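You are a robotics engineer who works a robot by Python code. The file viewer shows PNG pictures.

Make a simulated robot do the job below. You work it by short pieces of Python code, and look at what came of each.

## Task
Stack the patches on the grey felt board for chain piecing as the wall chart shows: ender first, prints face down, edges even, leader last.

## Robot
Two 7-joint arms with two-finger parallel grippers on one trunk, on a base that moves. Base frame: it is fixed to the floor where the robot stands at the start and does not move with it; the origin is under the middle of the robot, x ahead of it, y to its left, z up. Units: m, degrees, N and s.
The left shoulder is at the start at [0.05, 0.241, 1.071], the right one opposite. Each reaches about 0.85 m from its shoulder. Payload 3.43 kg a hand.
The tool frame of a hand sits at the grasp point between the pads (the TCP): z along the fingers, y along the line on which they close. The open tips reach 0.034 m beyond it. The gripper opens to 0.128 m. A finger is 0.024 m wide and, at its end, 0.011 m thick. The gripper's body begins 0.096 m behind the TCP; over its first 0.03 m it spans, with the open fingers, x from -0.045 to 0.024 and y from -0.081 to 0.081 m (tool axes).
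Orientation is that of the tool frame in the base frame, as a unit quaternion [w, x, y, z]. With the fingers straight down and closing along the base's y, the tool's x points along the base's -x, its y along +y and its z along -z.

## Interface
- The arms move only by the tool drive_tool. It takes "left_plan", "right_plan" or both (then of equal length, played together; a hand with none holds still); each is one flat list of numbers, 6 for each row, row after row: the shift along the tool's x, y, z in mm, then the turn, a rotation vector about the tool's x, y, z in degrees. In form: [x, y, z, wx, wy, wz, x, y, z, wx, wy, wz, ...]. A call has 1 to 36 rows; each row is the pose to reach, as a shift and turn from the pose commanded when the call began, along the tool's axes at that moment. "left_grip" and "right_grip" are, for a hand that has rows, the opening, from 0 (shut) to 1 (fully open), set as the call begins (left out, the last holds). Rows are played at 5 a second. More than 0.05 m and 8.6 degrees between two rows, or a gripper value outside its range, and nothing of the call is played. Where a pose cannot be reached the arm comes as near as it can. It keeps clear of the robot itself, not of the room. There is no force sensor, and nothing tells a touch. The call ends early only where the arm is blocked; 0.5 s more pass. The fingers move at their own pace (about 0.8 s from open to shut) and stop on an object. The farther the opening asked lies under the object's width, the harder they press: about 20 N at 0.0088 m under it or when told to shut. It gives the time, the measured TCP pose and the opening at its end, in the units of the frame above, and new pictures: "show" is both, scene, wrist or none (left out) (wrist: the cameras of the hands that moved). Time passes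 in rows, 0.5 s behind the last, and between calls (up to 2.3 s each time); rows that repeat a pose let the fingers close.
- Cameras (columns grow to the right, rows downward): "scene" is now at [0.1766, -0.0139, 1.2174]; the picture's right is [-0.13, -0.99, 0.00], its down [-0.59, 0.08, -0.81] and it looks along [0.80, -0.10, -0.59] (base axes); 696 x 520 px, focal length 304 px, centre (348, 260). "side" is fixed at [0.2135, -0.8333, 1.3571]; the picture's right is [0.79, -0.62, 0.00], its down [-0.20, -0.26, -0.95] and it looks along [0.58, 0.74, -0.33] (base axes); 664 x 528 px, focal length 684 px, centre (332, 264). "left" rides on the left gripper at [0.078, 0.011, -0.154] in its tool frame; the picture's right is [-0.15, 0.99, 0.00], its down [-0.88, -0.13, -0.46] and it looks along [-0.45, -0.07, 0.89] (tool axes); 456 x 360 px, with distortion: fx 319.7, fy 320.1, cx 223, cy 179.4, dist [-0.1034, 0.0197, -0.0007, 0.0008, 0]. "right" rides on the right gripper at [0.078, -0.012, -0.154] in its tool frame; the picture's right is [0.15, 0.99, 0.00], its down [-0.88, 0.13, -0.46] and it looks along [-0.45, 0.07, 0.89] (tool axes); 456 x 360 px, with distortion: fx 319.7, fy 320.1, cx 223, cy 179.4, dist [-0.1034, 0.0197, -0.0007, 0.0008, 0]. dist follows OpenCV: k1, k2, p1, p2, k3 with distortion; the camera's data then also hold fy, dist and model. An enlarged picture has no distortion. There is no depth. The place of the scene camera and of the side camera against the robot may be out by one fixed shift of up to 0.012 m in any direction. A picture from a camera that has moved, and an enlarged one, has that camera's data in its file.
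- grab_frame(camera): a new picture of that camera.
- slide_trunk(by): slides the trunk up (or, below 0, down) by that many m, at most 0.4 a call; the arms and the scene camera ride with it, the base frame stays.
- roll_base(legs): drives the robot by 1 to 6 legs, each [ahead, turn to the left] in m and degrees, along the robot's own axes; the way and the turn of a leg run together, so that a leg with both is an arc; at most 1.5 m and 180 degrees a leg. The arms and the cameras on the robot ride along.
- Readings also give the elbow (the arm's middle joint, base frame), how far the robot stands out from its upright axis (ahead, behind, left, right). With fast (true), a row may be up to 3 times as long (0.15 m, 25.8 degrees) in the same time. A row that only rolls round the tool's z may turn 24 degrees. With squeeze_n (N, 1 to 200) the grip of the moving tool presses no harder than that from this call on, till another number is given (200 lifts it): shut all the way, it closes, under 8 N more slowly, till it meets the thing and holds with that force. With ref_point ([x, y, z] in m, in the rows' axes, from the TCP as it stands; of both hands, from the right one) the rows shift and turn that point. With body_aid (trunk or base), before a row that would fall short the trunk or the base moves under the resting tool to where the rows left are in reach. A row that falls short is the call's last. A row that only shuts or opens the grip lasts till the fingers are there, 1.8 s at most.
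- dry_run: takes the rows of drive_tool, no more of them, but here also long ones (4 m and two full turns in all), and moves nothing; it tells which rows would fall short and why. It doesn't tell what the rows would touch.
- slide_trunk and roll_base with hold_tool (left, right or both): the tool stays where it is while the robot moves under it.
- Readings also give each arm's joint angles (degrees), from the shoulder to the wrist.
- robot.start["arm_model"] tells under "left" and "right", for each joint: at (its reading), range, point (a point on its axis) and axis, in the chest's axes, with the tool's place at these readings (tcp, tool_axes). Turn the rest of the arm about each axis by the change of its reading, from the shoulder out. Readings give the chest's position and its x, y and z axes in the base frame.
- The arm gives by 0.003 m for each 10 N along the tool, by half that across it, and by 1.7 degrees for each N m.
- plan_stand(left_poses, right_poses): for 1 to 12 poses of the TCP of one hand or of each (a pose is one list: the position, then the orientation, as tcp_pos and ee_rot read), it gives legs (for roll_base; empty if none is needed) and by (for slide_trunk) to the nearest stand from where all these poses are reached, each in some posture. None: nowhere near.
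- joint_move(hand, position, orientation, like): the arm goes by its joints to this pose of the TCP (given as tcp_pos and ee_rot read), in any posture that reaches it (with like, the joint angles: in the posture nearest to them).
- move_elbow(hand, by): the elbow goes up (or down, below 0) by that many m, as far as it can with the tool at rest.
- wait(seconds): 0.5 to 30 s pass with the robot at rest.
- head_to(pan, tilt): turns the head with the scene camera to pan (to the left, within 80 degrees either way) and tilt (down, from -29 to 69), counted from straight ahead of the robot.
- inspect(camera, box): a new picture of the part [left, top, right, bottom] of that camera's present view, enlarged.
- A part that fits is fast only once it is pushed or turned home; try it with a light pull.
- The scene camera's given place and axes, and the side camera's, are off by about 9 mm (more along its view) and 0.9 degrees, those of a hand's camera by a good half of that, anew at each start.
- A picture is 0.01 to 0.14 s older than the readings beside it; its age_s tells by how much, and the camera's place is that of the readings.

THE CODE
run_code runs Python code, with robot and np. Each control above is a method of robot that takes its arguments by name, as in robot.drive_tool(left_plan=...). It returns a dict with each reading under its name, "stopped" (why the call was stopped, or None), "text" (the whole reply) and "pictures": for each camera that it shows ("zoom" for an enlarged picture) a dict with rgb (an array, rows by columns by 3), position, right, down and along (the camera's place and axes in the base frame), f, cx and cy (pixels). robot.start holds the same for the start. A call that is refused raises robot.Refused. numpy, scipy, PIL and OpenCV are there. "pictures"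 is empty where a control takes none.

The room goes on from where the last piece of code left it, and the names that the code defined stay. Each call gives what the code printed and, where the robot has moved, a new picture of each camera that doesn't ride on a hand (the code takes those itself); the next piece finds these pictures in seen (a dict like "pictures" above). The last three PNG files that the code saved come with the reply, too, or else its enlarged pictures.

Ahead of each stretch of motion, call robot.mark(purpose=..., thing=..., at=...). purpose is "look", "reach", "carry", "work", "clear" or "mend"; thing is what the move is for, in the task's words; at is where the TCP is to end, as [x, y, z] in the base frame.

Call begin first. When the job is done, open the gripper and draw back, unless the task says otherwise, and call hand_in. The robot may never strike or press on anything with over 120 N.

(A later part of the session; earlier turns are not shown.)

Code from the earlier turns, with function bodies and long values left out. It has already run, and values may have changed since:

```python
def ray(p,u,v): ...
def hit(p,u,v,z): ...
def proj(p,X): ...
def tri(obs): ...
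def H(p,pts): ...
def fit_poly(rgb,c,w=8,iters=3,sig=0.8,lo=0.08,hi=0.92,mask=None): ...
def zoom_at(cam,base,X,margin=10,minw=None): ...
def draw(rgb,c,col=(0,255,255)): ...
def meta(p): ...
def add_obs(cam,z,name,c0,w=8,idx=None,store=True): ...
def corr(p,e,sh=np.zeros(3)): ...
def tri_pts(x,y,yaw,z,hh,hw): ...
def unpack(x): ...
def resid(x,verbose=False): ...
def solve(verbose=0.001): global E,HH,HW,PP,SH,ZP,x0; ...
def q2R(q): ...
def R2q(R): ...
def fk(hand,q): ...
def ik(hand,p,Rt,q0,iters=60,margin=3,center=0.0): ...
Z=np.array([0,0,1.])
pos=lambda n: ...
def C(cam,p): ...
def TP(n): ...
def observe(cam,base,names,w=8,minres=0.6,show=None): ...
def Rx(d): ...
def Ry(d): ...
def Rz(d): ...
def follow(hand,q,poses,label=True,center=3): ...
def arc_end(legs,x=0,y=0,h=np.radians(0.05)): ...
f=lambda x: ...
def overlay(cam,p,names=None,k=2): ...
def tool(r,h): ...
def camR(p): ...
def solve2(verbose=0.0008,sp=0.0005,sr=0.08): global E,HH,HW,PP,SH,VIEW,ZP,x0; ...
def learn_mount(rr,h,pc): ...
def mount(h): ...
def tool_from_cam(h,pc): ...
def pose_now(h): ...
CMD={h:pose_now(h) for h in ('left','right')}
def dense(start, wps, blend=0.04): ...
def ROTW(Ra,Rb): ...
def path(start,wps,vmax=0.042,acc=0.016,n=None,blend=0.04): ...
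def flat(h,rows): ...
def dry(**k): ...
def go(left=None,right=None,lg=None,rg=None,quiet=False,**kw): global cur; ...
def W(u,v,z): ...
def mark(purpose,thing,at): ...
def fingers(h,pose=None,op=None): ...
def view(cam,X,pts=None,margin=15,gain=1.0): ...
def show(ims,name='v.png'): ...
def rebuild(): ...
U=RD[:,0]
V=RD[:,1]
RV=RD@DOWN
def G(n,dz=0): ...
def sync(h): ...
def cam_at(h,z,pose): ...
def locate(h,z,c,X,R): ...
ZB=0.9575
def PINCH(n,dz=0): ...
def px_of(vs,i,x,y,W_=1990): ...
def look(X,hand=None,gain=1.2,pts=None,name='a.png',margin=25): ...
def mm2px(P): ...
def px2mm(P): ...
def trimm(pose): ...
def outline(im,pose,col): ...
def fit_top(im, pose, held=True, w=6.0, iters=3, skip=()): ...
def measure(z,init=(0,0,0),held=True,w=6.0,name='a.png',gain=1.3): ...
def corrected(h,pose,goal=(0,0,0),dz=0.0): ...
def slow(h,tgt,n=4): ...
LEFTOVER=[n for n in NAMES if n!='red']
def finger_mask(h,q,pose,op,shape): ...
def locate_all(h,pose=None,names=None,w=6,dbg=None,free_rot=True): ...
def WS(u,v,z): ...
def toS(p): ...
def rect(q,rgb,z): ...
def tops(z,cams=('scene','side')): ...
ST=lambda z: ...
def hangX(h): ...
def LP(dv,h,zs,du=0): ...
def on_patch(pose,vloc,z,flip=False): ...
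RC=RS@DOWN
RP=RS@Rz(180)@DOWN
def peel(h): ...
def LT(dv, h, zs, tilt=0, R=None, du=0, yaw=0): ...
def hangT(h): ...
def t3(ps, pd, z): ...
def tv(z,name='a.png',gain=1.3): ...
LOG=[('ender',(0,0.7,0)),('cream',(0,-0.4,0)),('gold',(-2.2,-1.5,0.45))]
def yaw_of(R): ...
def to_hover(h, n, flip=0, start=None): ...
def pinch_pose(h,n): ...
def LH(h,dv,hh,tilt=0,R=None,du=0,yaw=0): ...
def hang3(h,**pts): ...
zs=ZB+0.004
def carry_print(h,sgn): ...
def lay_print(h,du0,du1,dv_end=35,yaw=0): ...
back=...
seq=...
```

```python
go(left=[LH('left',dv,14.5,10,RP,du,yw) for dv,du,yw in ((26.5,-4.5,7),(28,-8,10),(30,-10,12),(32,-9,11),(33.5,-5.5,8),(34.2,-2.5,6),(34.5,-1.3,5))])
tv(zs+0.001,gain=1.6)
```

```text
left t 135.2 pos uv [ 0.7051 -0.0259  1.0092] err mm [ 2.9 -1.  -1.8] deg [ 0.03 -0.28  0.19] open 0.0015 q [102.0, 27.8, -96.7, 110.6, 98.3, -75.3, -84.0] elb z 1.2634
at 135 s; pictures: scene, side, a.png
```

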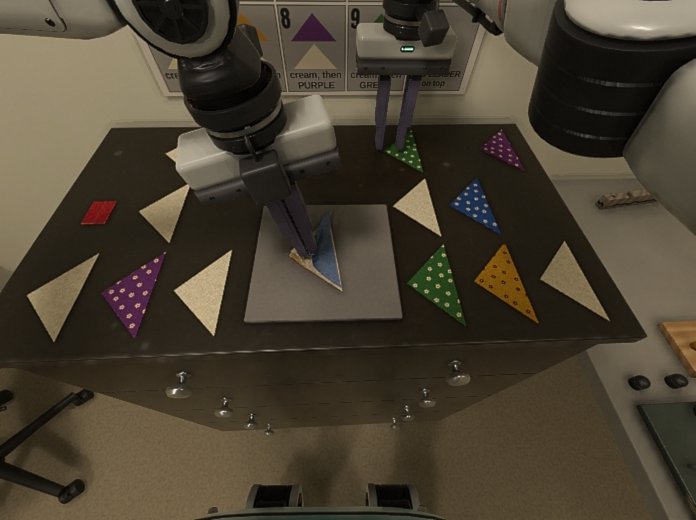

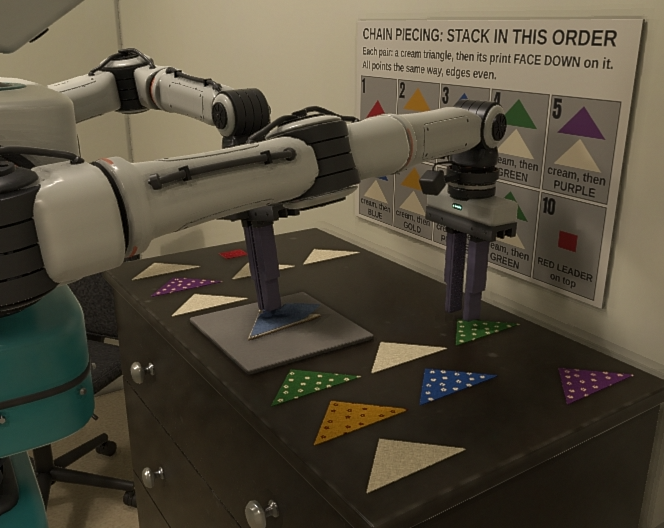

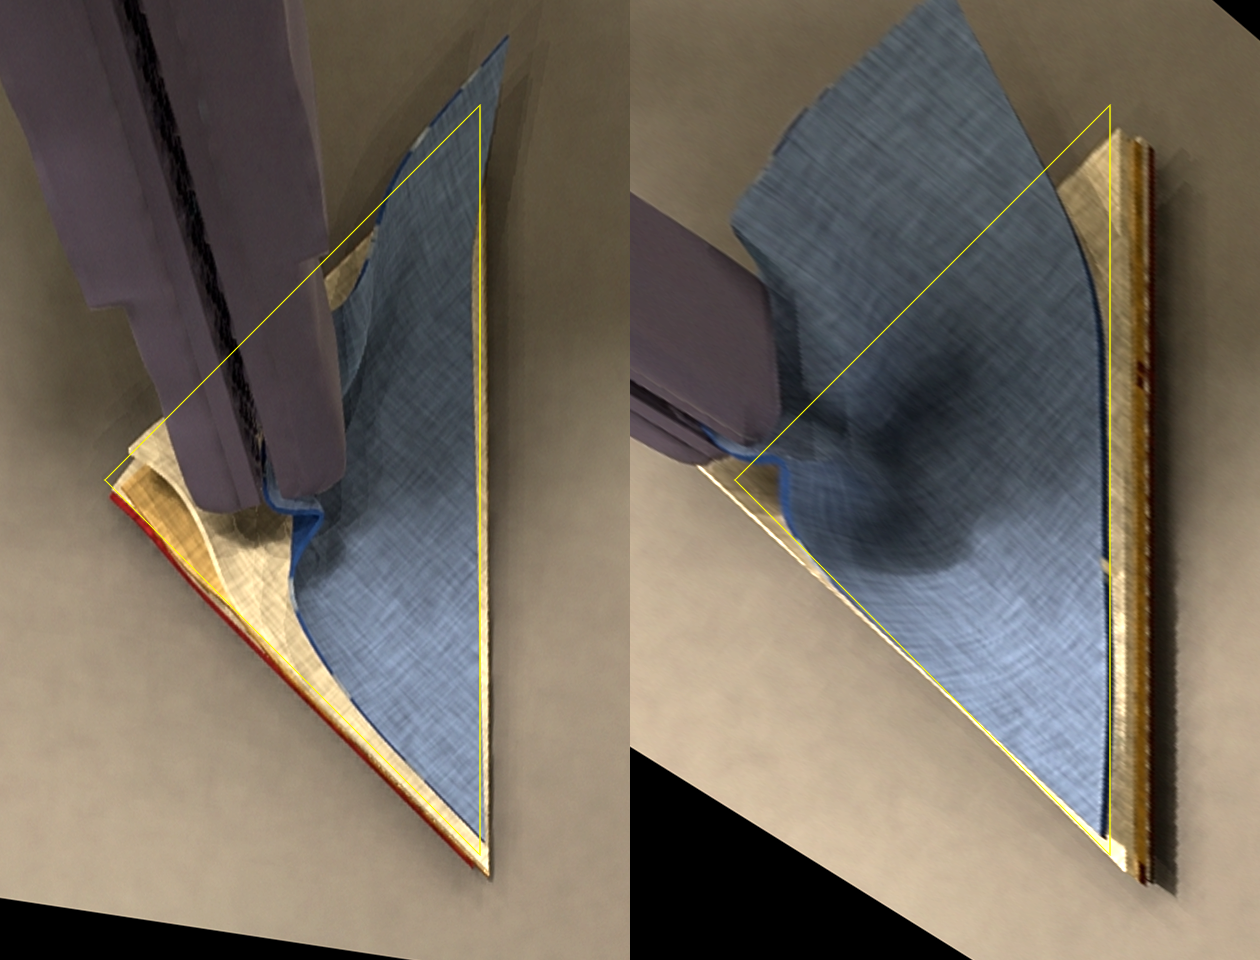

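```python
def release_print(h,du,dv,yw,**kw):
    p,R=CMD[h]
    rows=[(p+Z*0.0008,R),(p+Z*0.004,R),LH(h,dv+1,26,7,RP,du,yw),LH(h,dv+3,38,3,RP,du,yw)]
    go(**{h:rows,('lg' if h=='left' else 'rg'):0.042},**kw)
mark('clear','blue print (pair 3)',CMD['left'][0]+Z*0.025)
release_print('left',-1.3,34.5,5)
vs=look(ST(zs+0.005),'left',gain=1.3,margin=20,name='b.png')
m=measure(zs+0.001,(1.3,-2,0.4),w=3,gain=1.6)
```

```text
left t 136.9 pos uv [ 0.7043 -0.027   1.0339] err mm [ 1.7 -1.  -1.1] deg [-0.06 -0.12  0.13] open 0.0418 q [105.3, 22.2, -95.9, 105.0, 103.2, -83.4, -84.4] elb z 1.2845
scene u,v,yaw [ 2.41 -0.49 -0.12] inliers [0.7, 1.0, 0]
side u,v,yaw [ 1.23 -1.49 -2.  ] inliers [0.45, 0.47, 1.0]
at 137 s; pictures: scene, side, b.png, a.png
```

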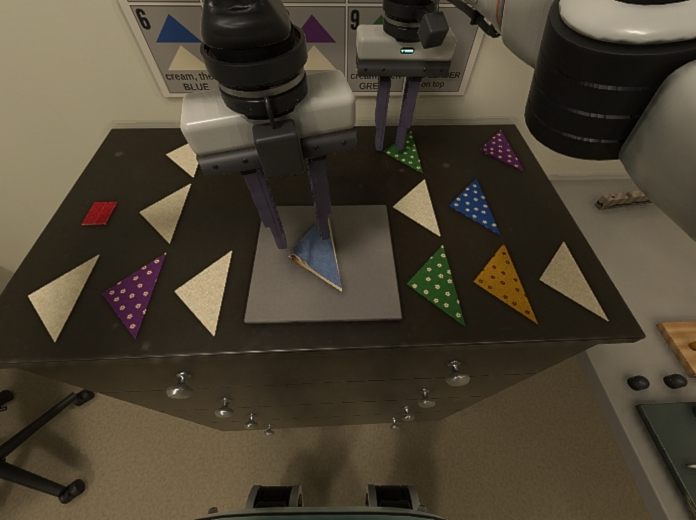

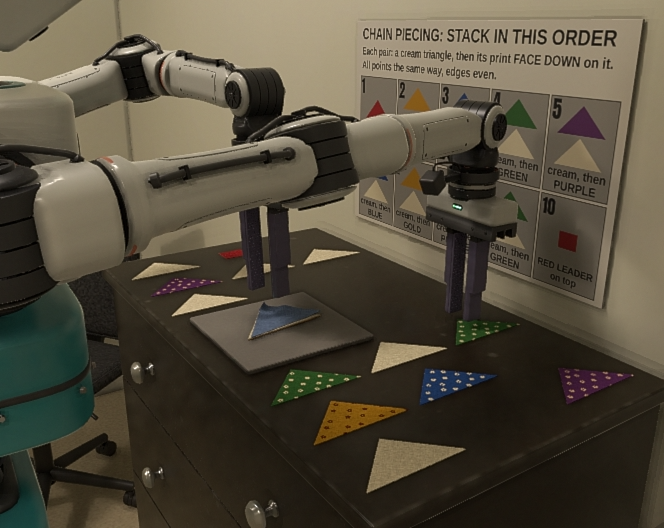

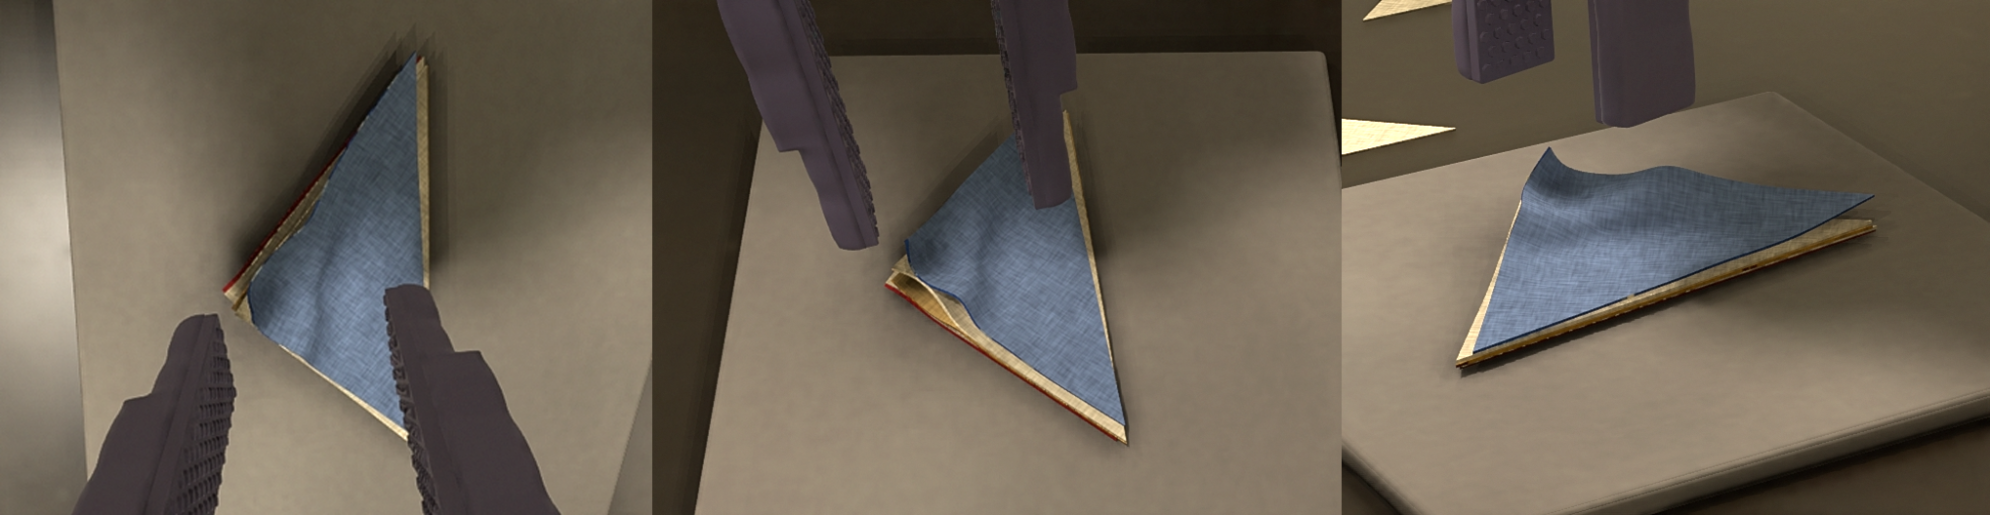

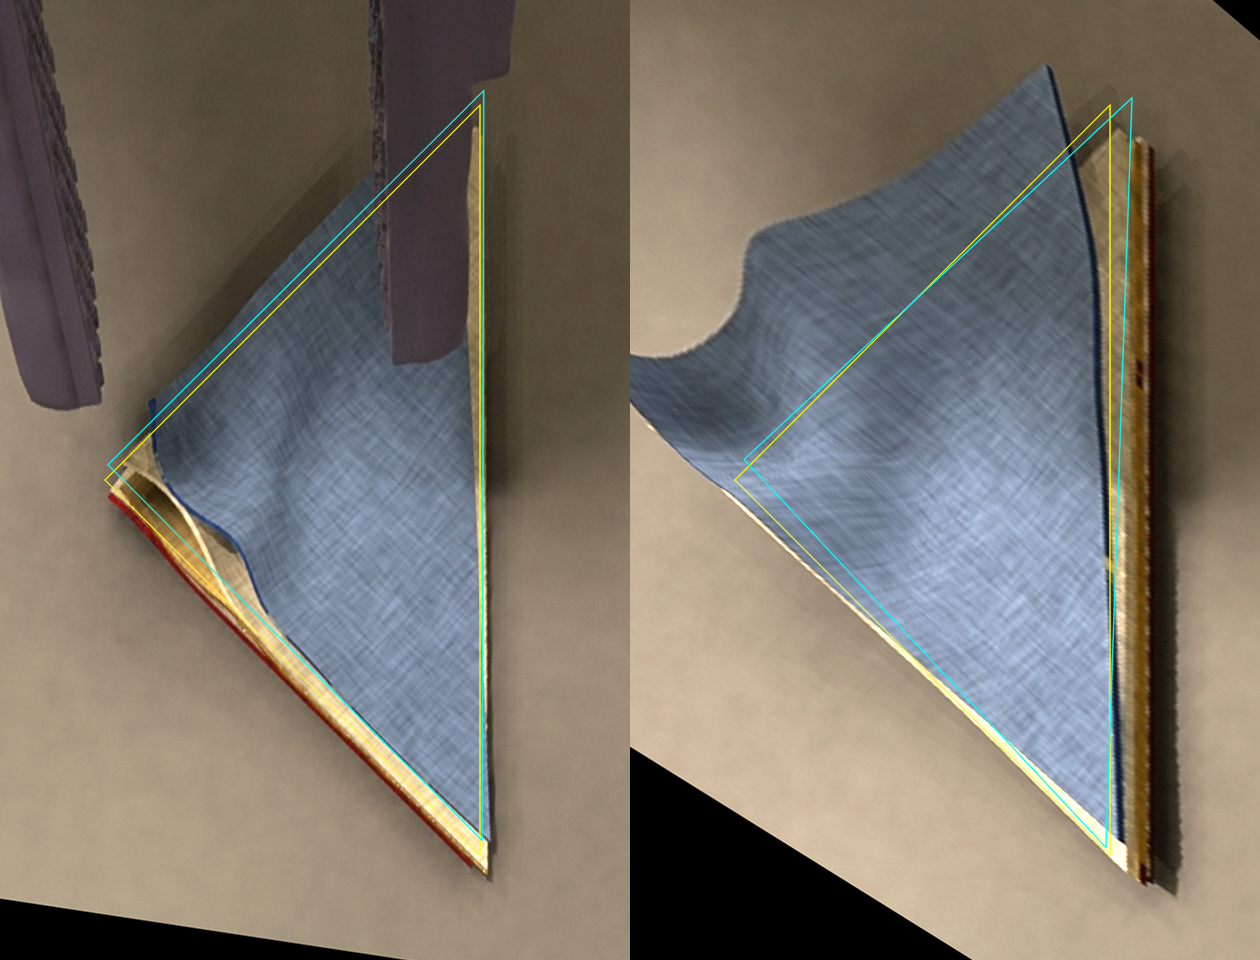

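```python
LOG.append(('blue',(2.5,0.3,2))); zs=ZB+0.005
def press(h,R,yw,dv=43,du=0,h0=33,**kw):
    rows=[LH(h,dv-5,h0,0,R,du,yw),LH(h,dv-5,h0-6,0,R,du,yw),LH(h,dv-4,19,0,R,du,yw),LH(h,dv-2,11,0,R,du,yw),LH(h,dv-0.5,5,0,R,du,yw),LH(h,dv,1.5,0,R,du,yw),LH(h,dv,-0.8,0,R,du,yw)]
    go(**{h:rows,('lg' if h=='left' else 'rg'):0.0},**kw)
mark('work','blue print (pair 3)',LH('left',43,0,0,RP)[0])
press('left',RP,5)
vs=look(ST(zs+0.002),'left',gain=1.3,margin=20,name='b.png')
tv(zs,gain=1.6)
```

```text
left t 138.6 pos uv [ 0.7052 -0.0231  0.9962] err mm [ 1.5 -1.  -1. ] deg [0.14 0.   0.19] open 0.0 q [102.0, 20.1, -99.1, 103.7, 99.8, -82.8, -84.0] elb z 1.2701
at 139 s; pictures: scene, side, b.png, a.png
```

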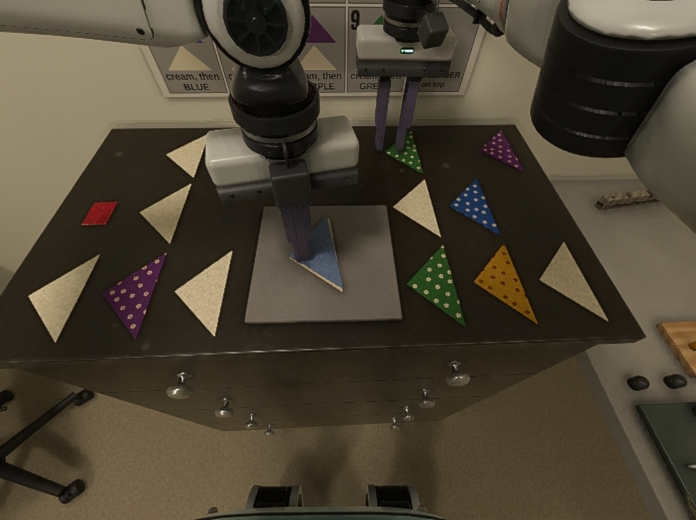

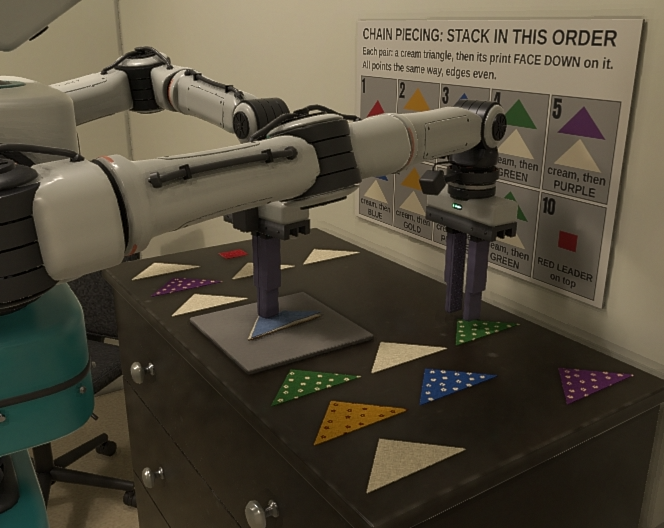

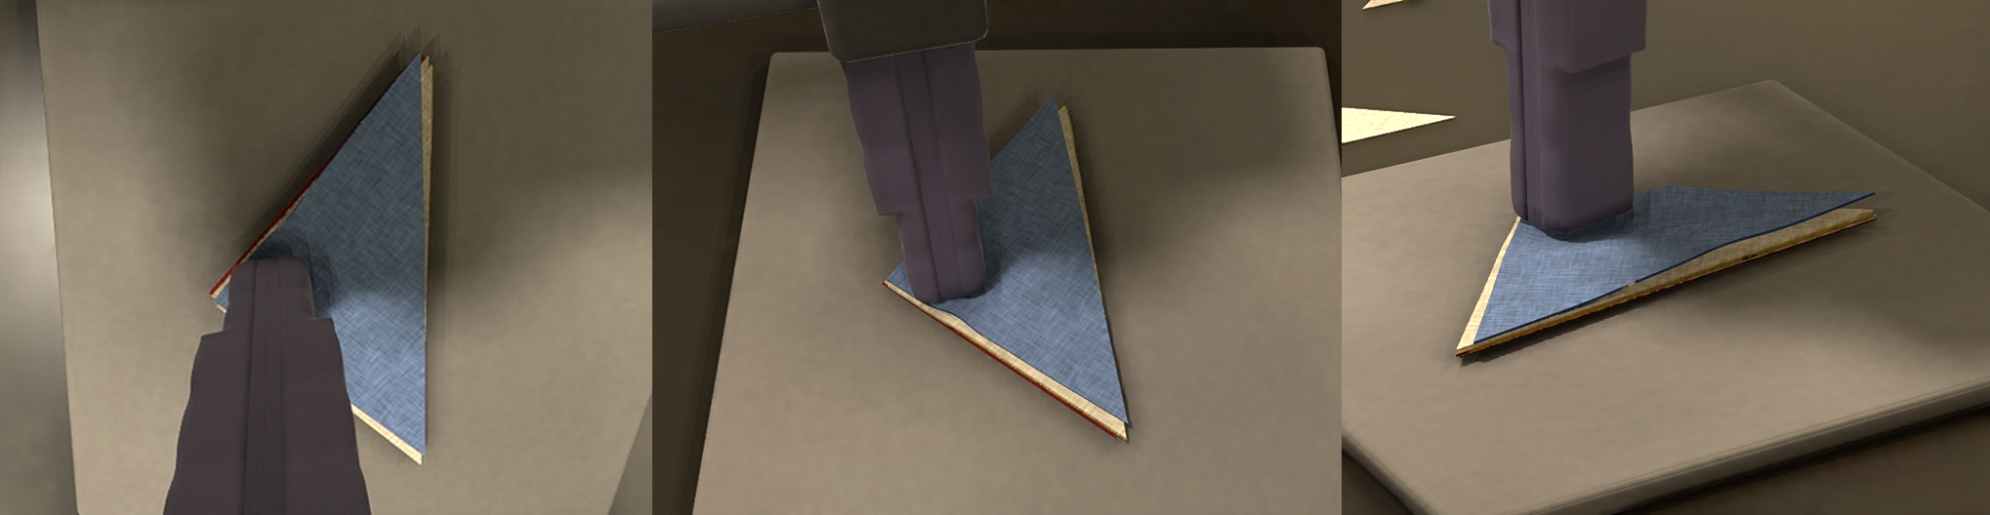

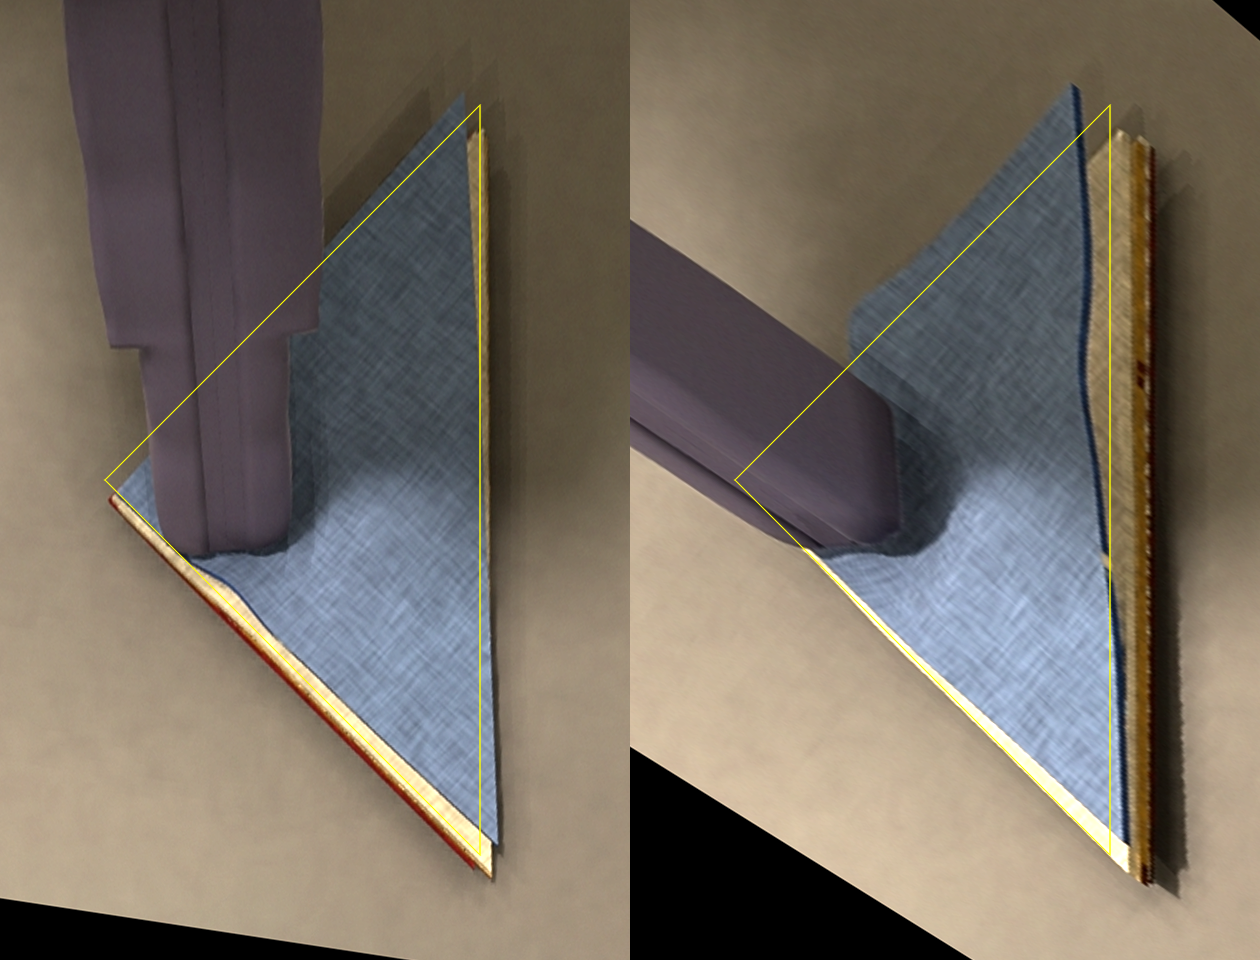

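```python
def lift_and_hover(h,n,flip=0,**kw):
    p,R=CMD[h]; first=[(p+Z*0.004,R),(p+Z*0.016,R)]
    rows=to_hover(h,n,flip,start=first[-1]); d=dry(**{h:first+rows})
    assert 'every row' in d['text']
    mark('reach',kw.pop('thing'),PINCH(n))
    go(**{h:first},quiet=True); go(**{h:rows,('lg' if h=='left' else 'rg'):0.026},**kw)
lift_and_hover('left','cL0',flip=168.5,thing='cream triangle (pair 4)')
vs=look(ST(zs+0.002),None,gain=1.3,margin=20,name='b.png')
m=measure(zs,(1.5,-0.5,2.5),w=2.5,gain=1.6)
```

```text
every row is in reach
left t 144.7 pos uv [0.6624 0.13   0.9925] err mm [ 1.2  0.3 -1. ] deg [ 0.01 -0.04  0.15] open 0.0261 q [120.0, 47.4, -119.4, 127.0, 102.5, -73.4, 75.0] elb z 1.3103
scene u,v,yaw [ 1.52 -0.32  2.59] inliers [1.0, 1.0, 0.0]
side u,v,yaw [1.93 0.49 2.82] inliers [1.0, 1.0, 0.5]
at 145 s; pictures: scene, side, b.png, a.png
```

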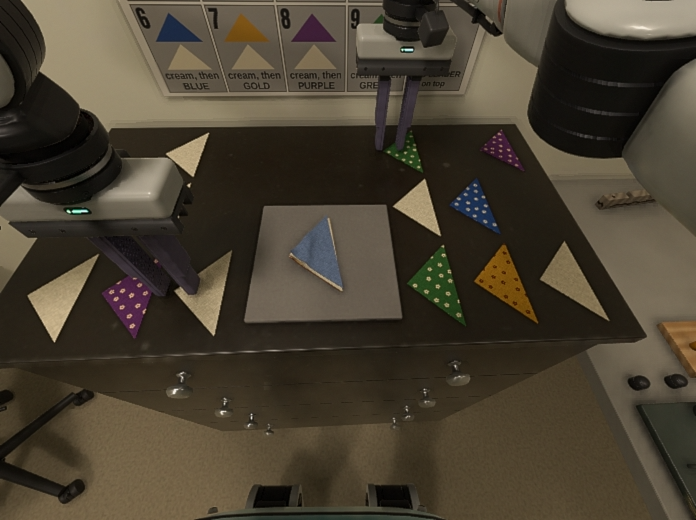

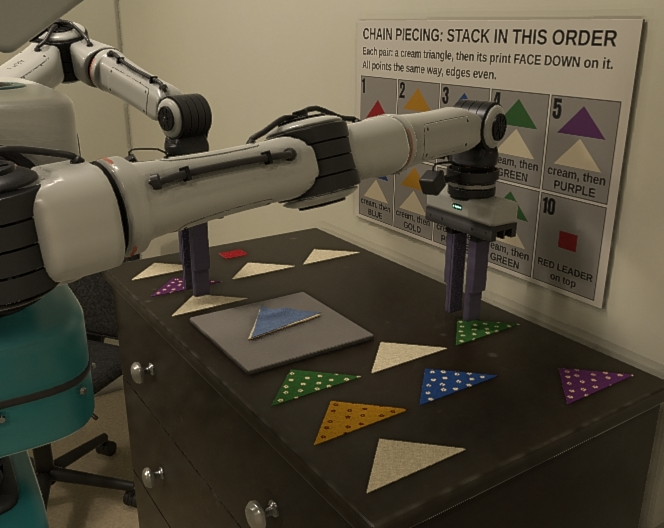

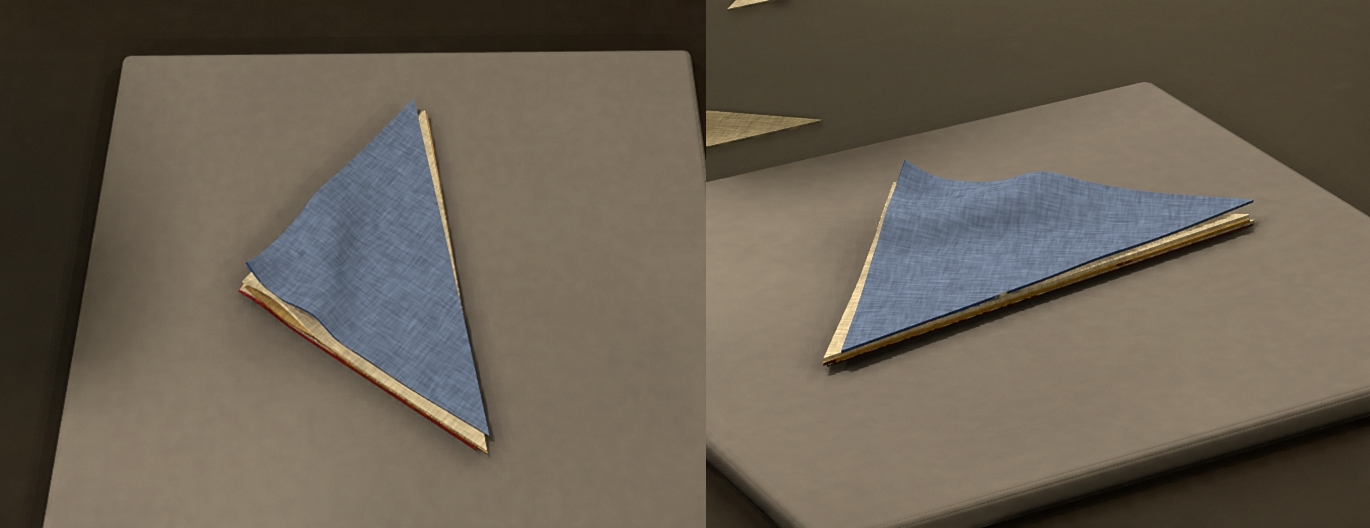

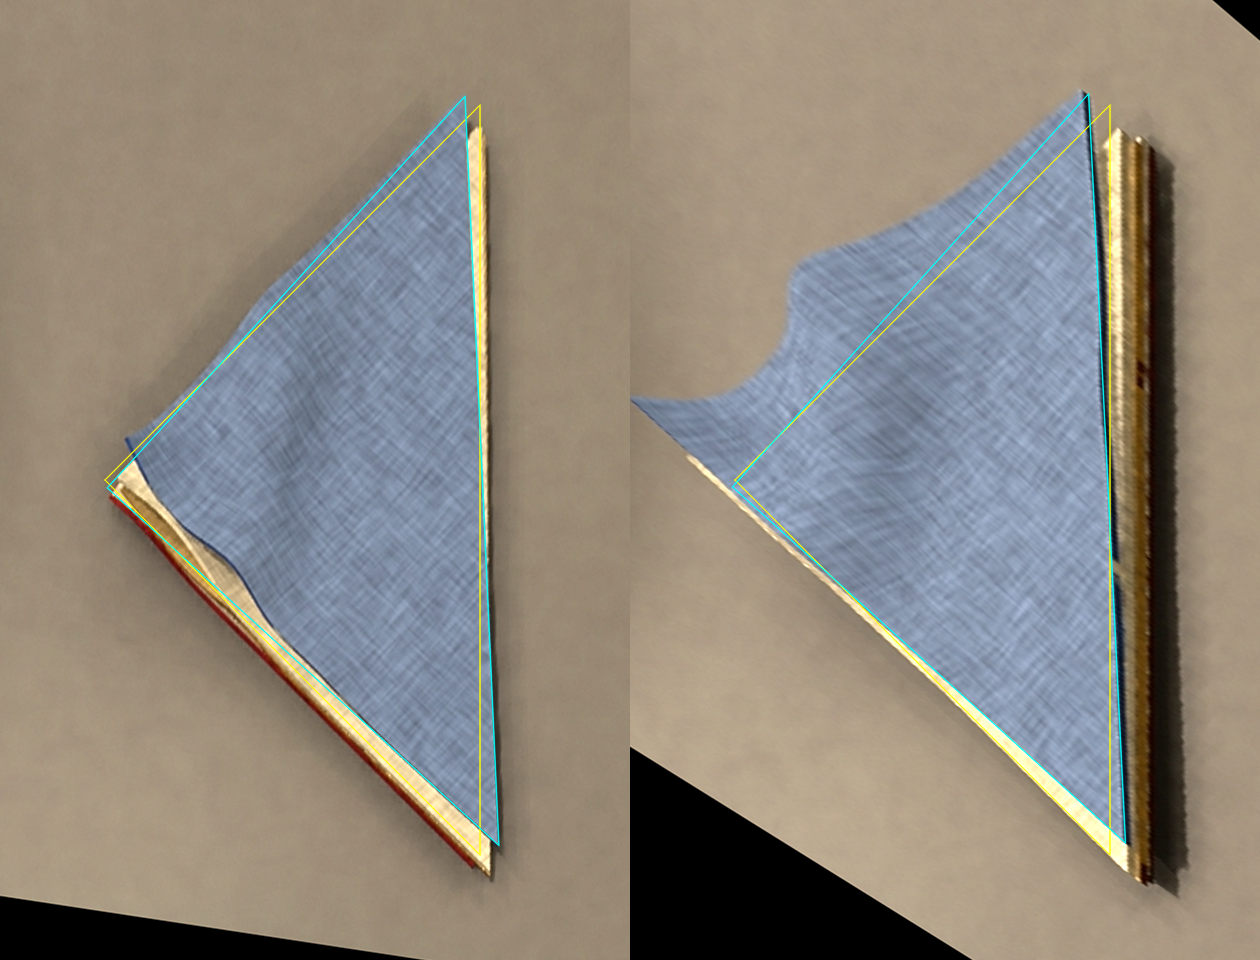

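```python
LOG[-1]=('blue',(1.6,-0.2,2.6))
DG=0.027; OPN=DG+0.004
def PINCH(n,dz=0): return G(n,dz)+V*(0.03125-DG+OPN/2)
def pinch_pose(h,n,press=0.0018):
    off=locate_all(h); return PINCH(n)-off-Z*press
pz=pinch_pose('left','cL0')
go(left=path(CMD['left'],[(pz,RV)],n=4),lg=OPN)
go(left=[(pz,RV)],lg=0.0); LEFTOVER.remove('cL0')
Xt=np.array([pz-Z*0.034+o for o in (Z*0.02,V*0.02,-V*0.045,U*0.06,-U*0.06)])
vs=look(Xt,'left',margin=5,gain=1.2,name='b.png')
def carry_cream(h,dv=-30,hh=66):
    rows=peel(h); e=rows[-1]; zc=zs+0.034+0.088
    m=LH(h,dv-3,86,0,RC); ws=[]
    if h=='left':
        m1=e[0]+(m[0]-e[0])*0.25; m1[2]=zc; ws=[(m1,Rz(2)@RV,0.03)]
    return rows[:-1]+path(rows[-2],[(e[0],e[1],0.02)]+ws+[(m[0],m[1],0.025),LH(h,dv,hh,0,RC)],vmax=0.035,acc=0.016)
rows=carry_cream('left'); d=dry(left=rows)
mark('carry','cream triangle (pair 4)',LH('left',32,10,0,RC)[0])
go(left=rows)
vs=look(hangT('left'),'left',margin=10,name='a.png')
```

```text
left true-cmd mm [ 1.39  0.39 -1.89] deg [-0.24 -0.05  0.05] n 147 med px 0.12
left t 146.0 pos uv [0.6623 0.1249 0.9848] err mm [ 2.6 -2.   1.2] deg [-0.14 -0.15  0.1 ] open 0.0307 q [119.9, 46.2, -120.9, 127.1, 101.6, -71.4, 75.9] elb z 1.3138
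left t 146.7 pos uv [0.6608 0.1233 0.9852] err mm [ 1.1 -3.5  1.6] deg [-0.54 -0.39  0.1 ] open 0.0018 q [119.9, 46.4, -120.8, 127.4, 101.4, -71.1, 76.1] elb z 1.3105
every row is in reach
left t 150.5 pos uv [ 0.7126 -0.0975  1.0629] err mm [ 0.7 -2.8 -1.1] deg [0.1  0.04 0.17] open 0.0018 q [119.8, 4.2, -108.2, 87.9, 121.1, -77.5, 84.3] elb z 1.3539
at 151 s; pictures: scene, side, b.png, a.png
```

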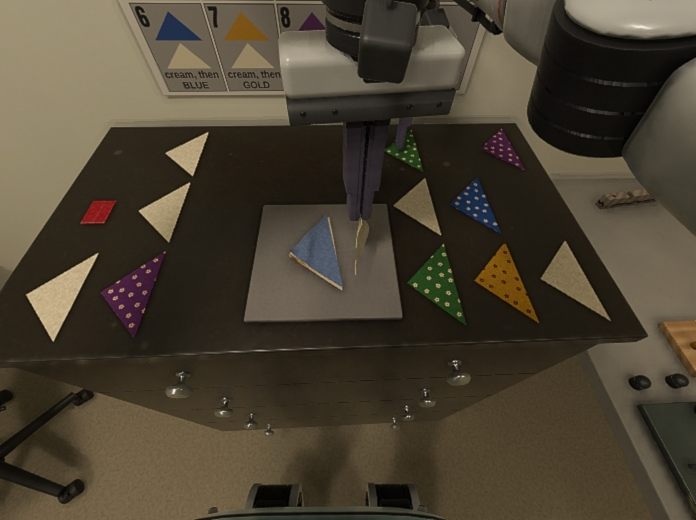

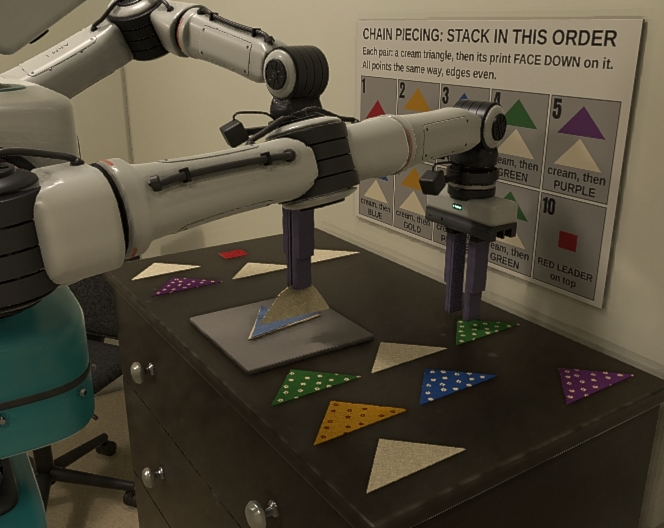

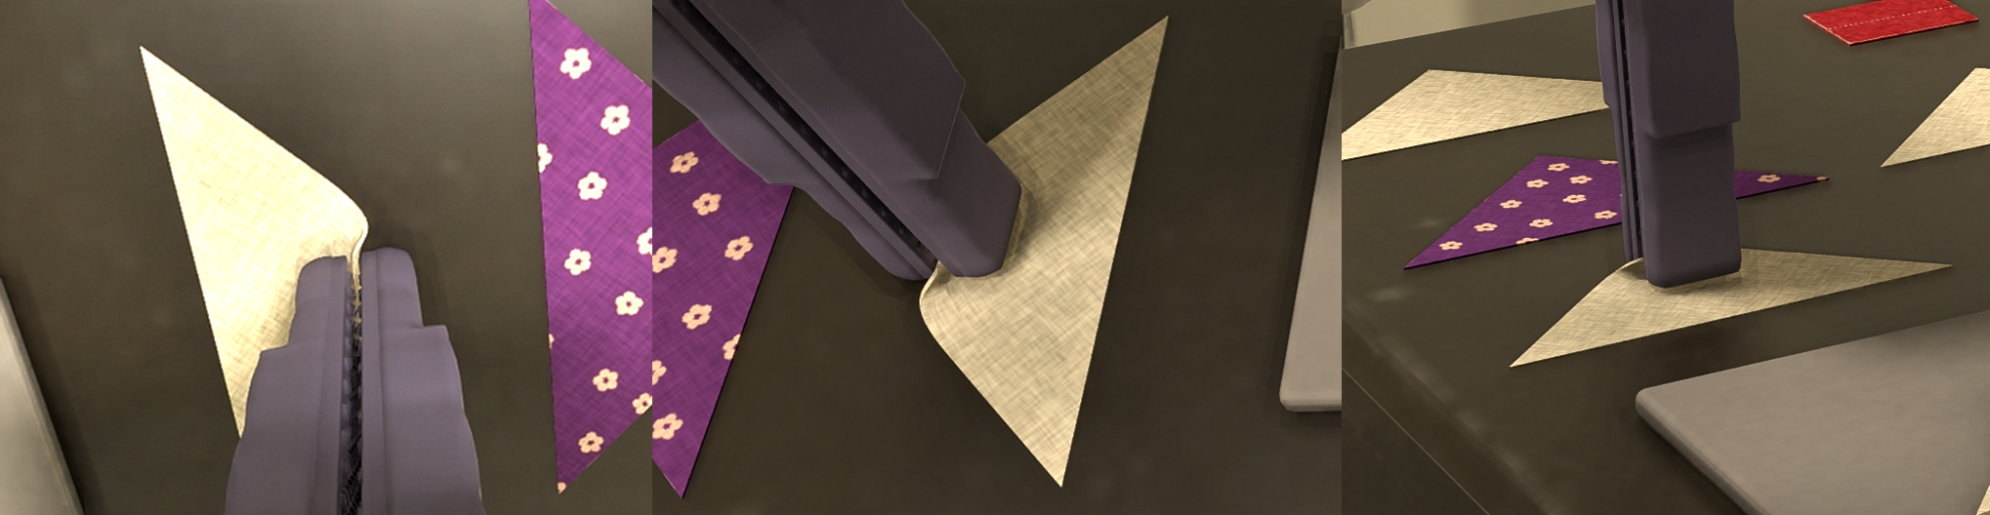

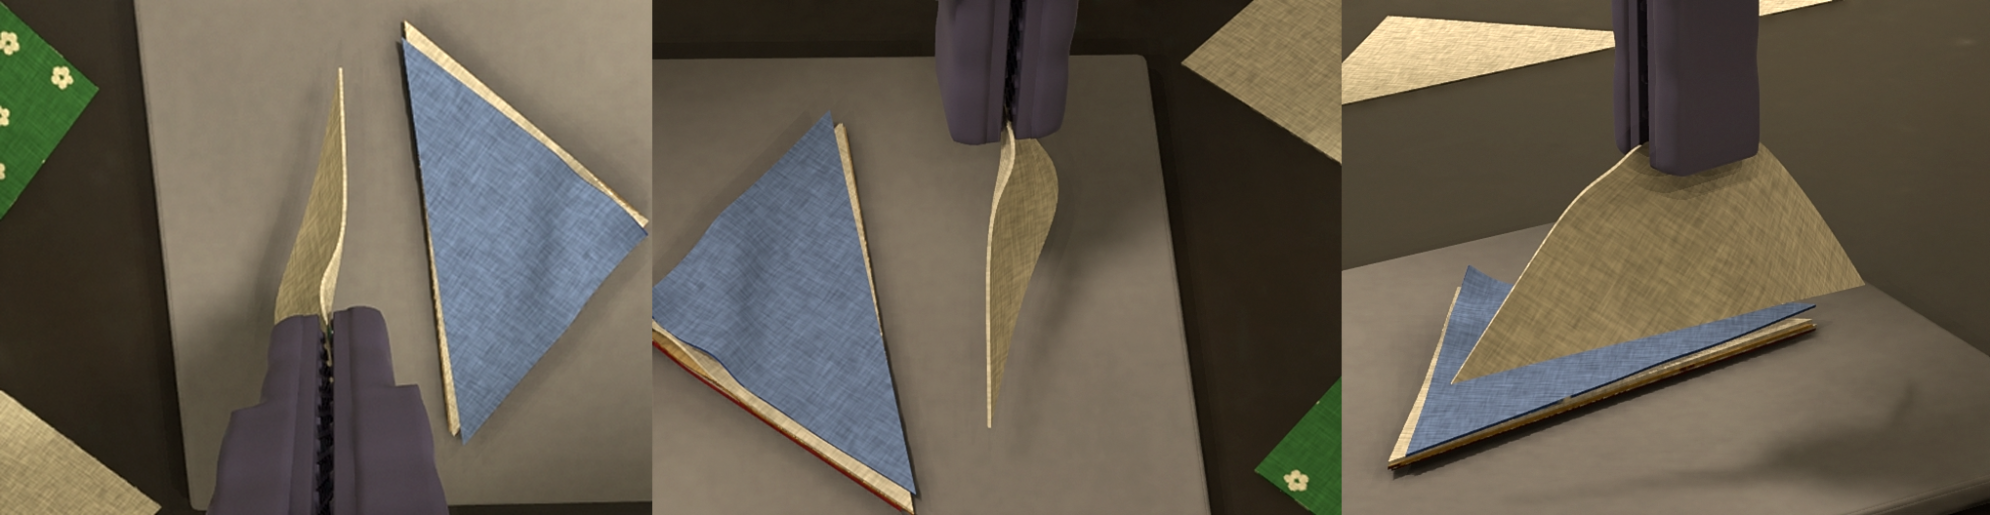

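```python
hang3('left',near={'s':(989,428),'d':(1451,384),'h':(341,67)},far={'d':(1864,286)})
```

```text
near [-58.7  10.1 -42.9] dist 73 res [0.4 0.2 0.4]
far [([17.0, -41.0, -23.0], 50), ([23.0, -34.0, -27.0], 49), ([29.0, -27.0, -31.0], 50), ([35.0, -20.0, -35.0], 53), ([41.0, -13.0, -39.0], 58), ([47.0, -6.0, -43.0], 64), ([52.0, 1.0, -47.0], 70), ([58.0, 8.0, -51.0], 78)]
at 151 s; pictures: none, as the robot has not moved
```

```python
seq=((-28,58),(-25,49),(-20,42),(-13,36),(-5,30),(3,24),(11,19),(17,15),(21,13),(22,12))
go(left=[LH('left',dv,hh,0,RC,1.2-0.1*i,min(3,1+i)) for i,(dv,hh) in enumerate(seq)])
tv(zs+0.001,gain=1.3)
```

```text
left t 153.5 pos uv [ 0.7071 -0.0439  1.0069] err mm [ 0.7 -1.  -3.1] deg [0.08 0.14 0.18] open 0.0018 q [116.8, 12.6, -113.7, 100.1, 114.4, -70.1, 89.6] elb z 1.3407
at 154 s; pictures: scene, side, a.png
```

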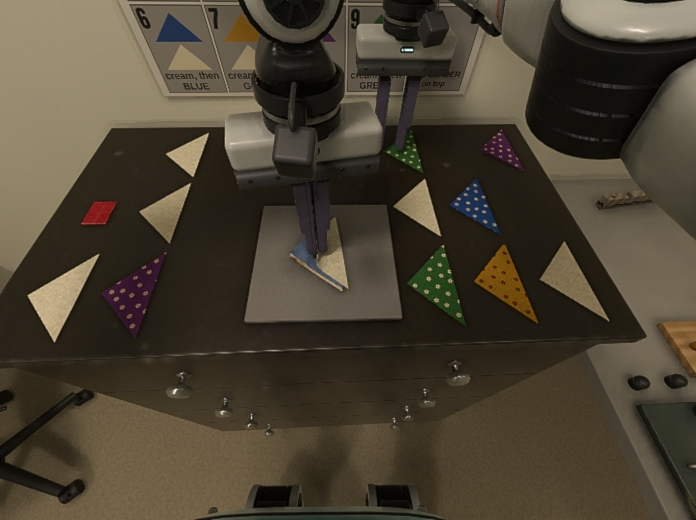

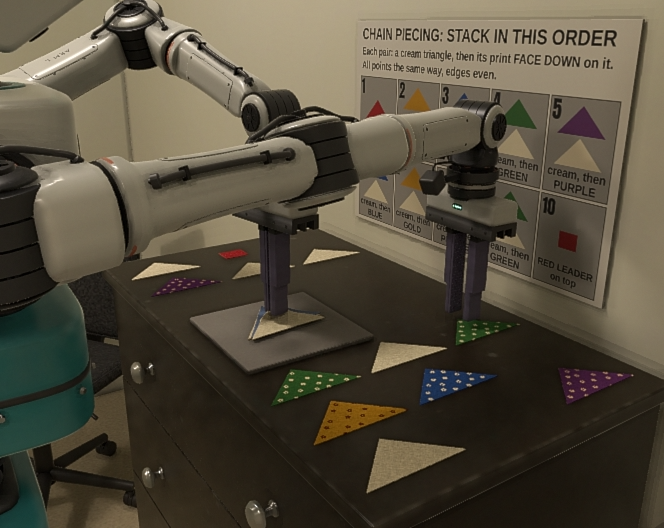

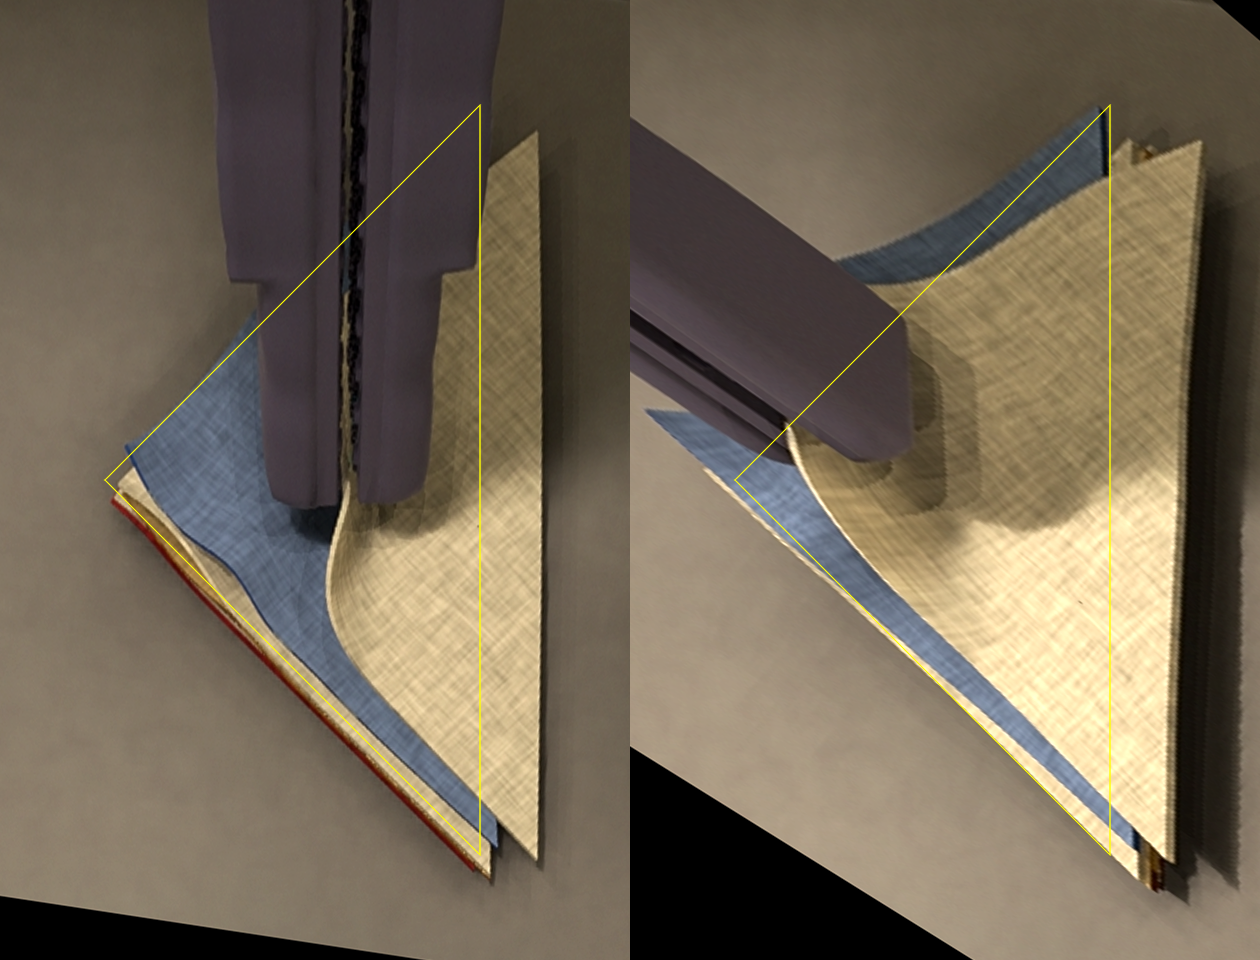

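```python
go(left=path(CMD['left'],[LH('left',32,12,0,RC,0.5,3.5)],n=4))
tv(zs+0.001,gain=1.3)
```

```text
left t 154.6 pos uv [ 0.7062 -0.0348  1.0086] err mm [ 0.8 -1.8 -1.4] deg [-0.07 -0.05  0.18] open 0.0018 q [117.3, 14.4, -114.0, 102.0, 113.9, -69.9, 90.1] elb z 1.3415
at 155 s; pictures: scene, side, a.png
```

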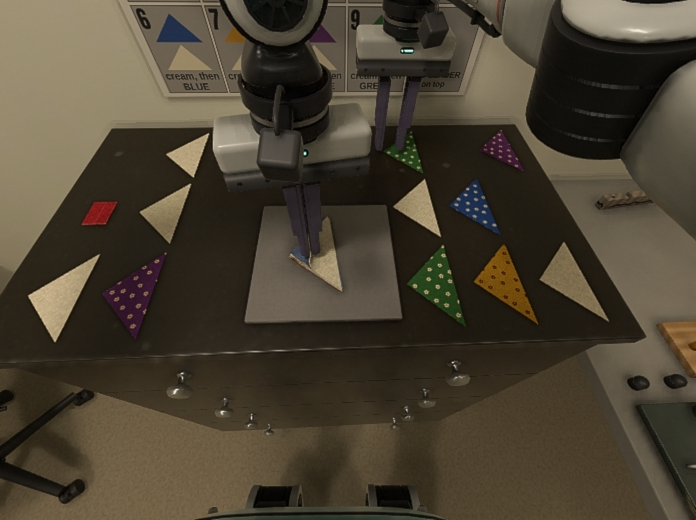

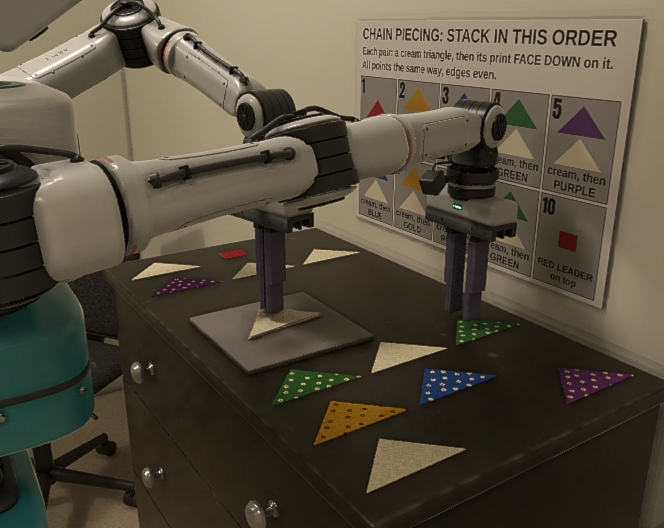

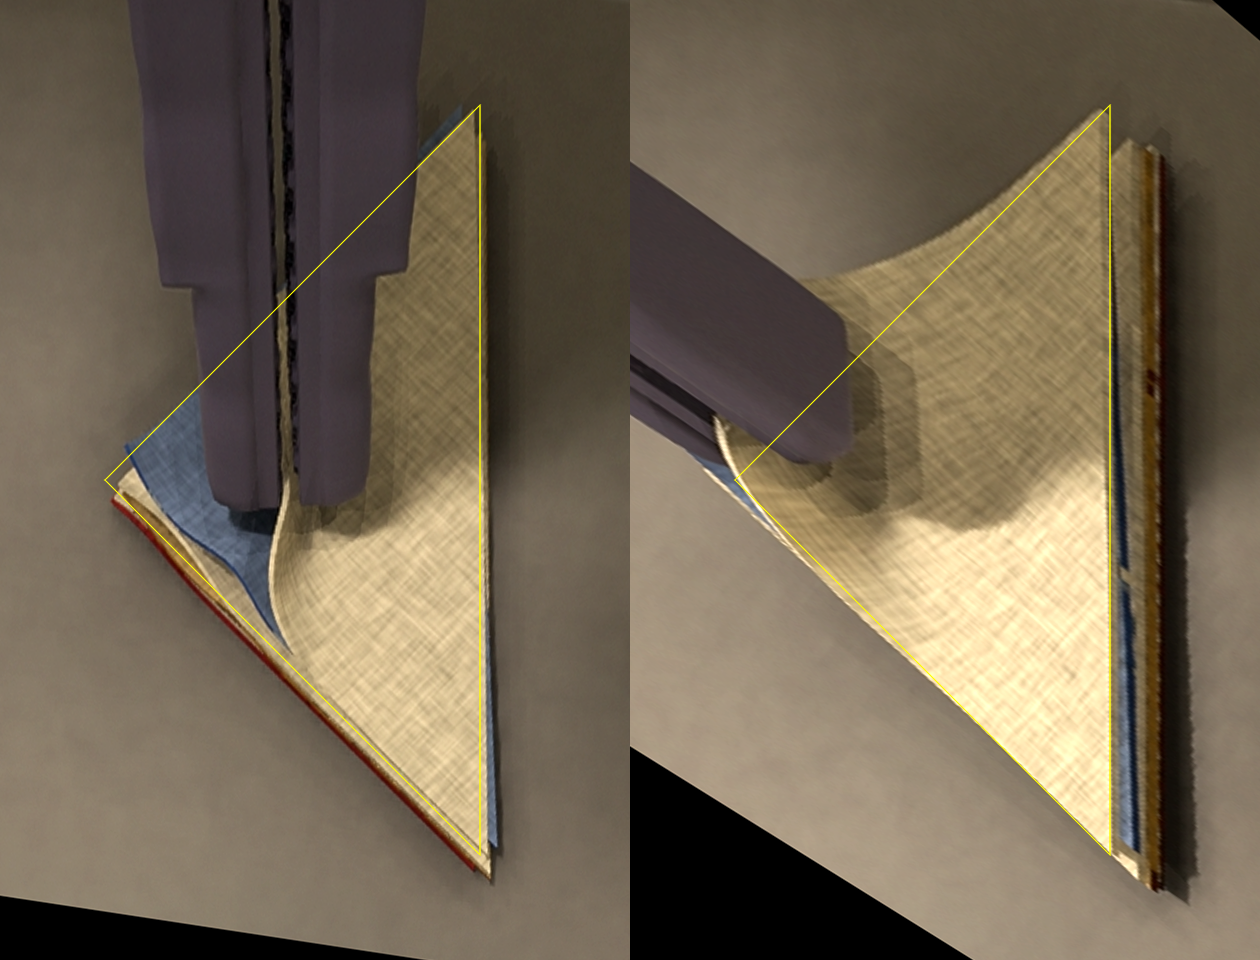

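```python
pzR=pinch_pose('right','greenR3')
def release(h,R,du,dv,yw,other=None):
    p,R_=CMD[h]
    rows=[(p,R_),(p+Z*0.002,R_),LH(h,dv+1,23,0,R,du,yw),LH(h,dv+4,38,0,R,du,yw)]
    kw={h:rows,('lg' if h=='left' else 'rg'):0.05}
    if other is not None:
        o='right' if h=='left' else 'left'; kw[o]=path(CMD[o],[(other,RV)],n=4); kw['rg' if h=='left' else 'lg']=OPN
    go(**kw)
mark('clear','cream triangle (pair 4)',CMD['left'][0]+Z*0.025)
release('left',RC,0.5,32,3.5,other=pzR)
vs=look(ST(zs+0.005),'left',gain=1.2,margin=20,name='b.png')
m=measure(zs+0.001,(-0.3,-0.8,0.8),w=2.5)
```

```text
right true-cmd mm [0.48 0.26 0.85] deg [ 0.   -0.01 -0.04] n 51 med px 0.10
left t 156.0 pos uv [ 0.7064 -0.0303  1.0348] err mm [ 1.4 -1.3 -1.2] deg [ 0.01 -0.08  0.04] open 0.05 q [120.3, 15.6, -112.8, 101.8, 117.0, -72.3, 88.3] elb z 1.3544
right t 156.0 pos uv [ 0.942  -0.1718  0.9858] err mm [1.6 0.9 4.9] deg [ 0.04 -0.13 -0.18] open 0.0305 q [93.0, -7.9, -108.1, 11.3, -71.2, 89.3, -163.6] elb z 1.2196
scene u,v,yaw [ 0.39 -0.41  0.46] inliers [0.99, 1.0, 0.67]
side u,v,yaw [0.33 0.69 0.63] inliers [1.0, 1.0, 0.62]
at 156 s; pictures: scene, side, b.png, a.png
```

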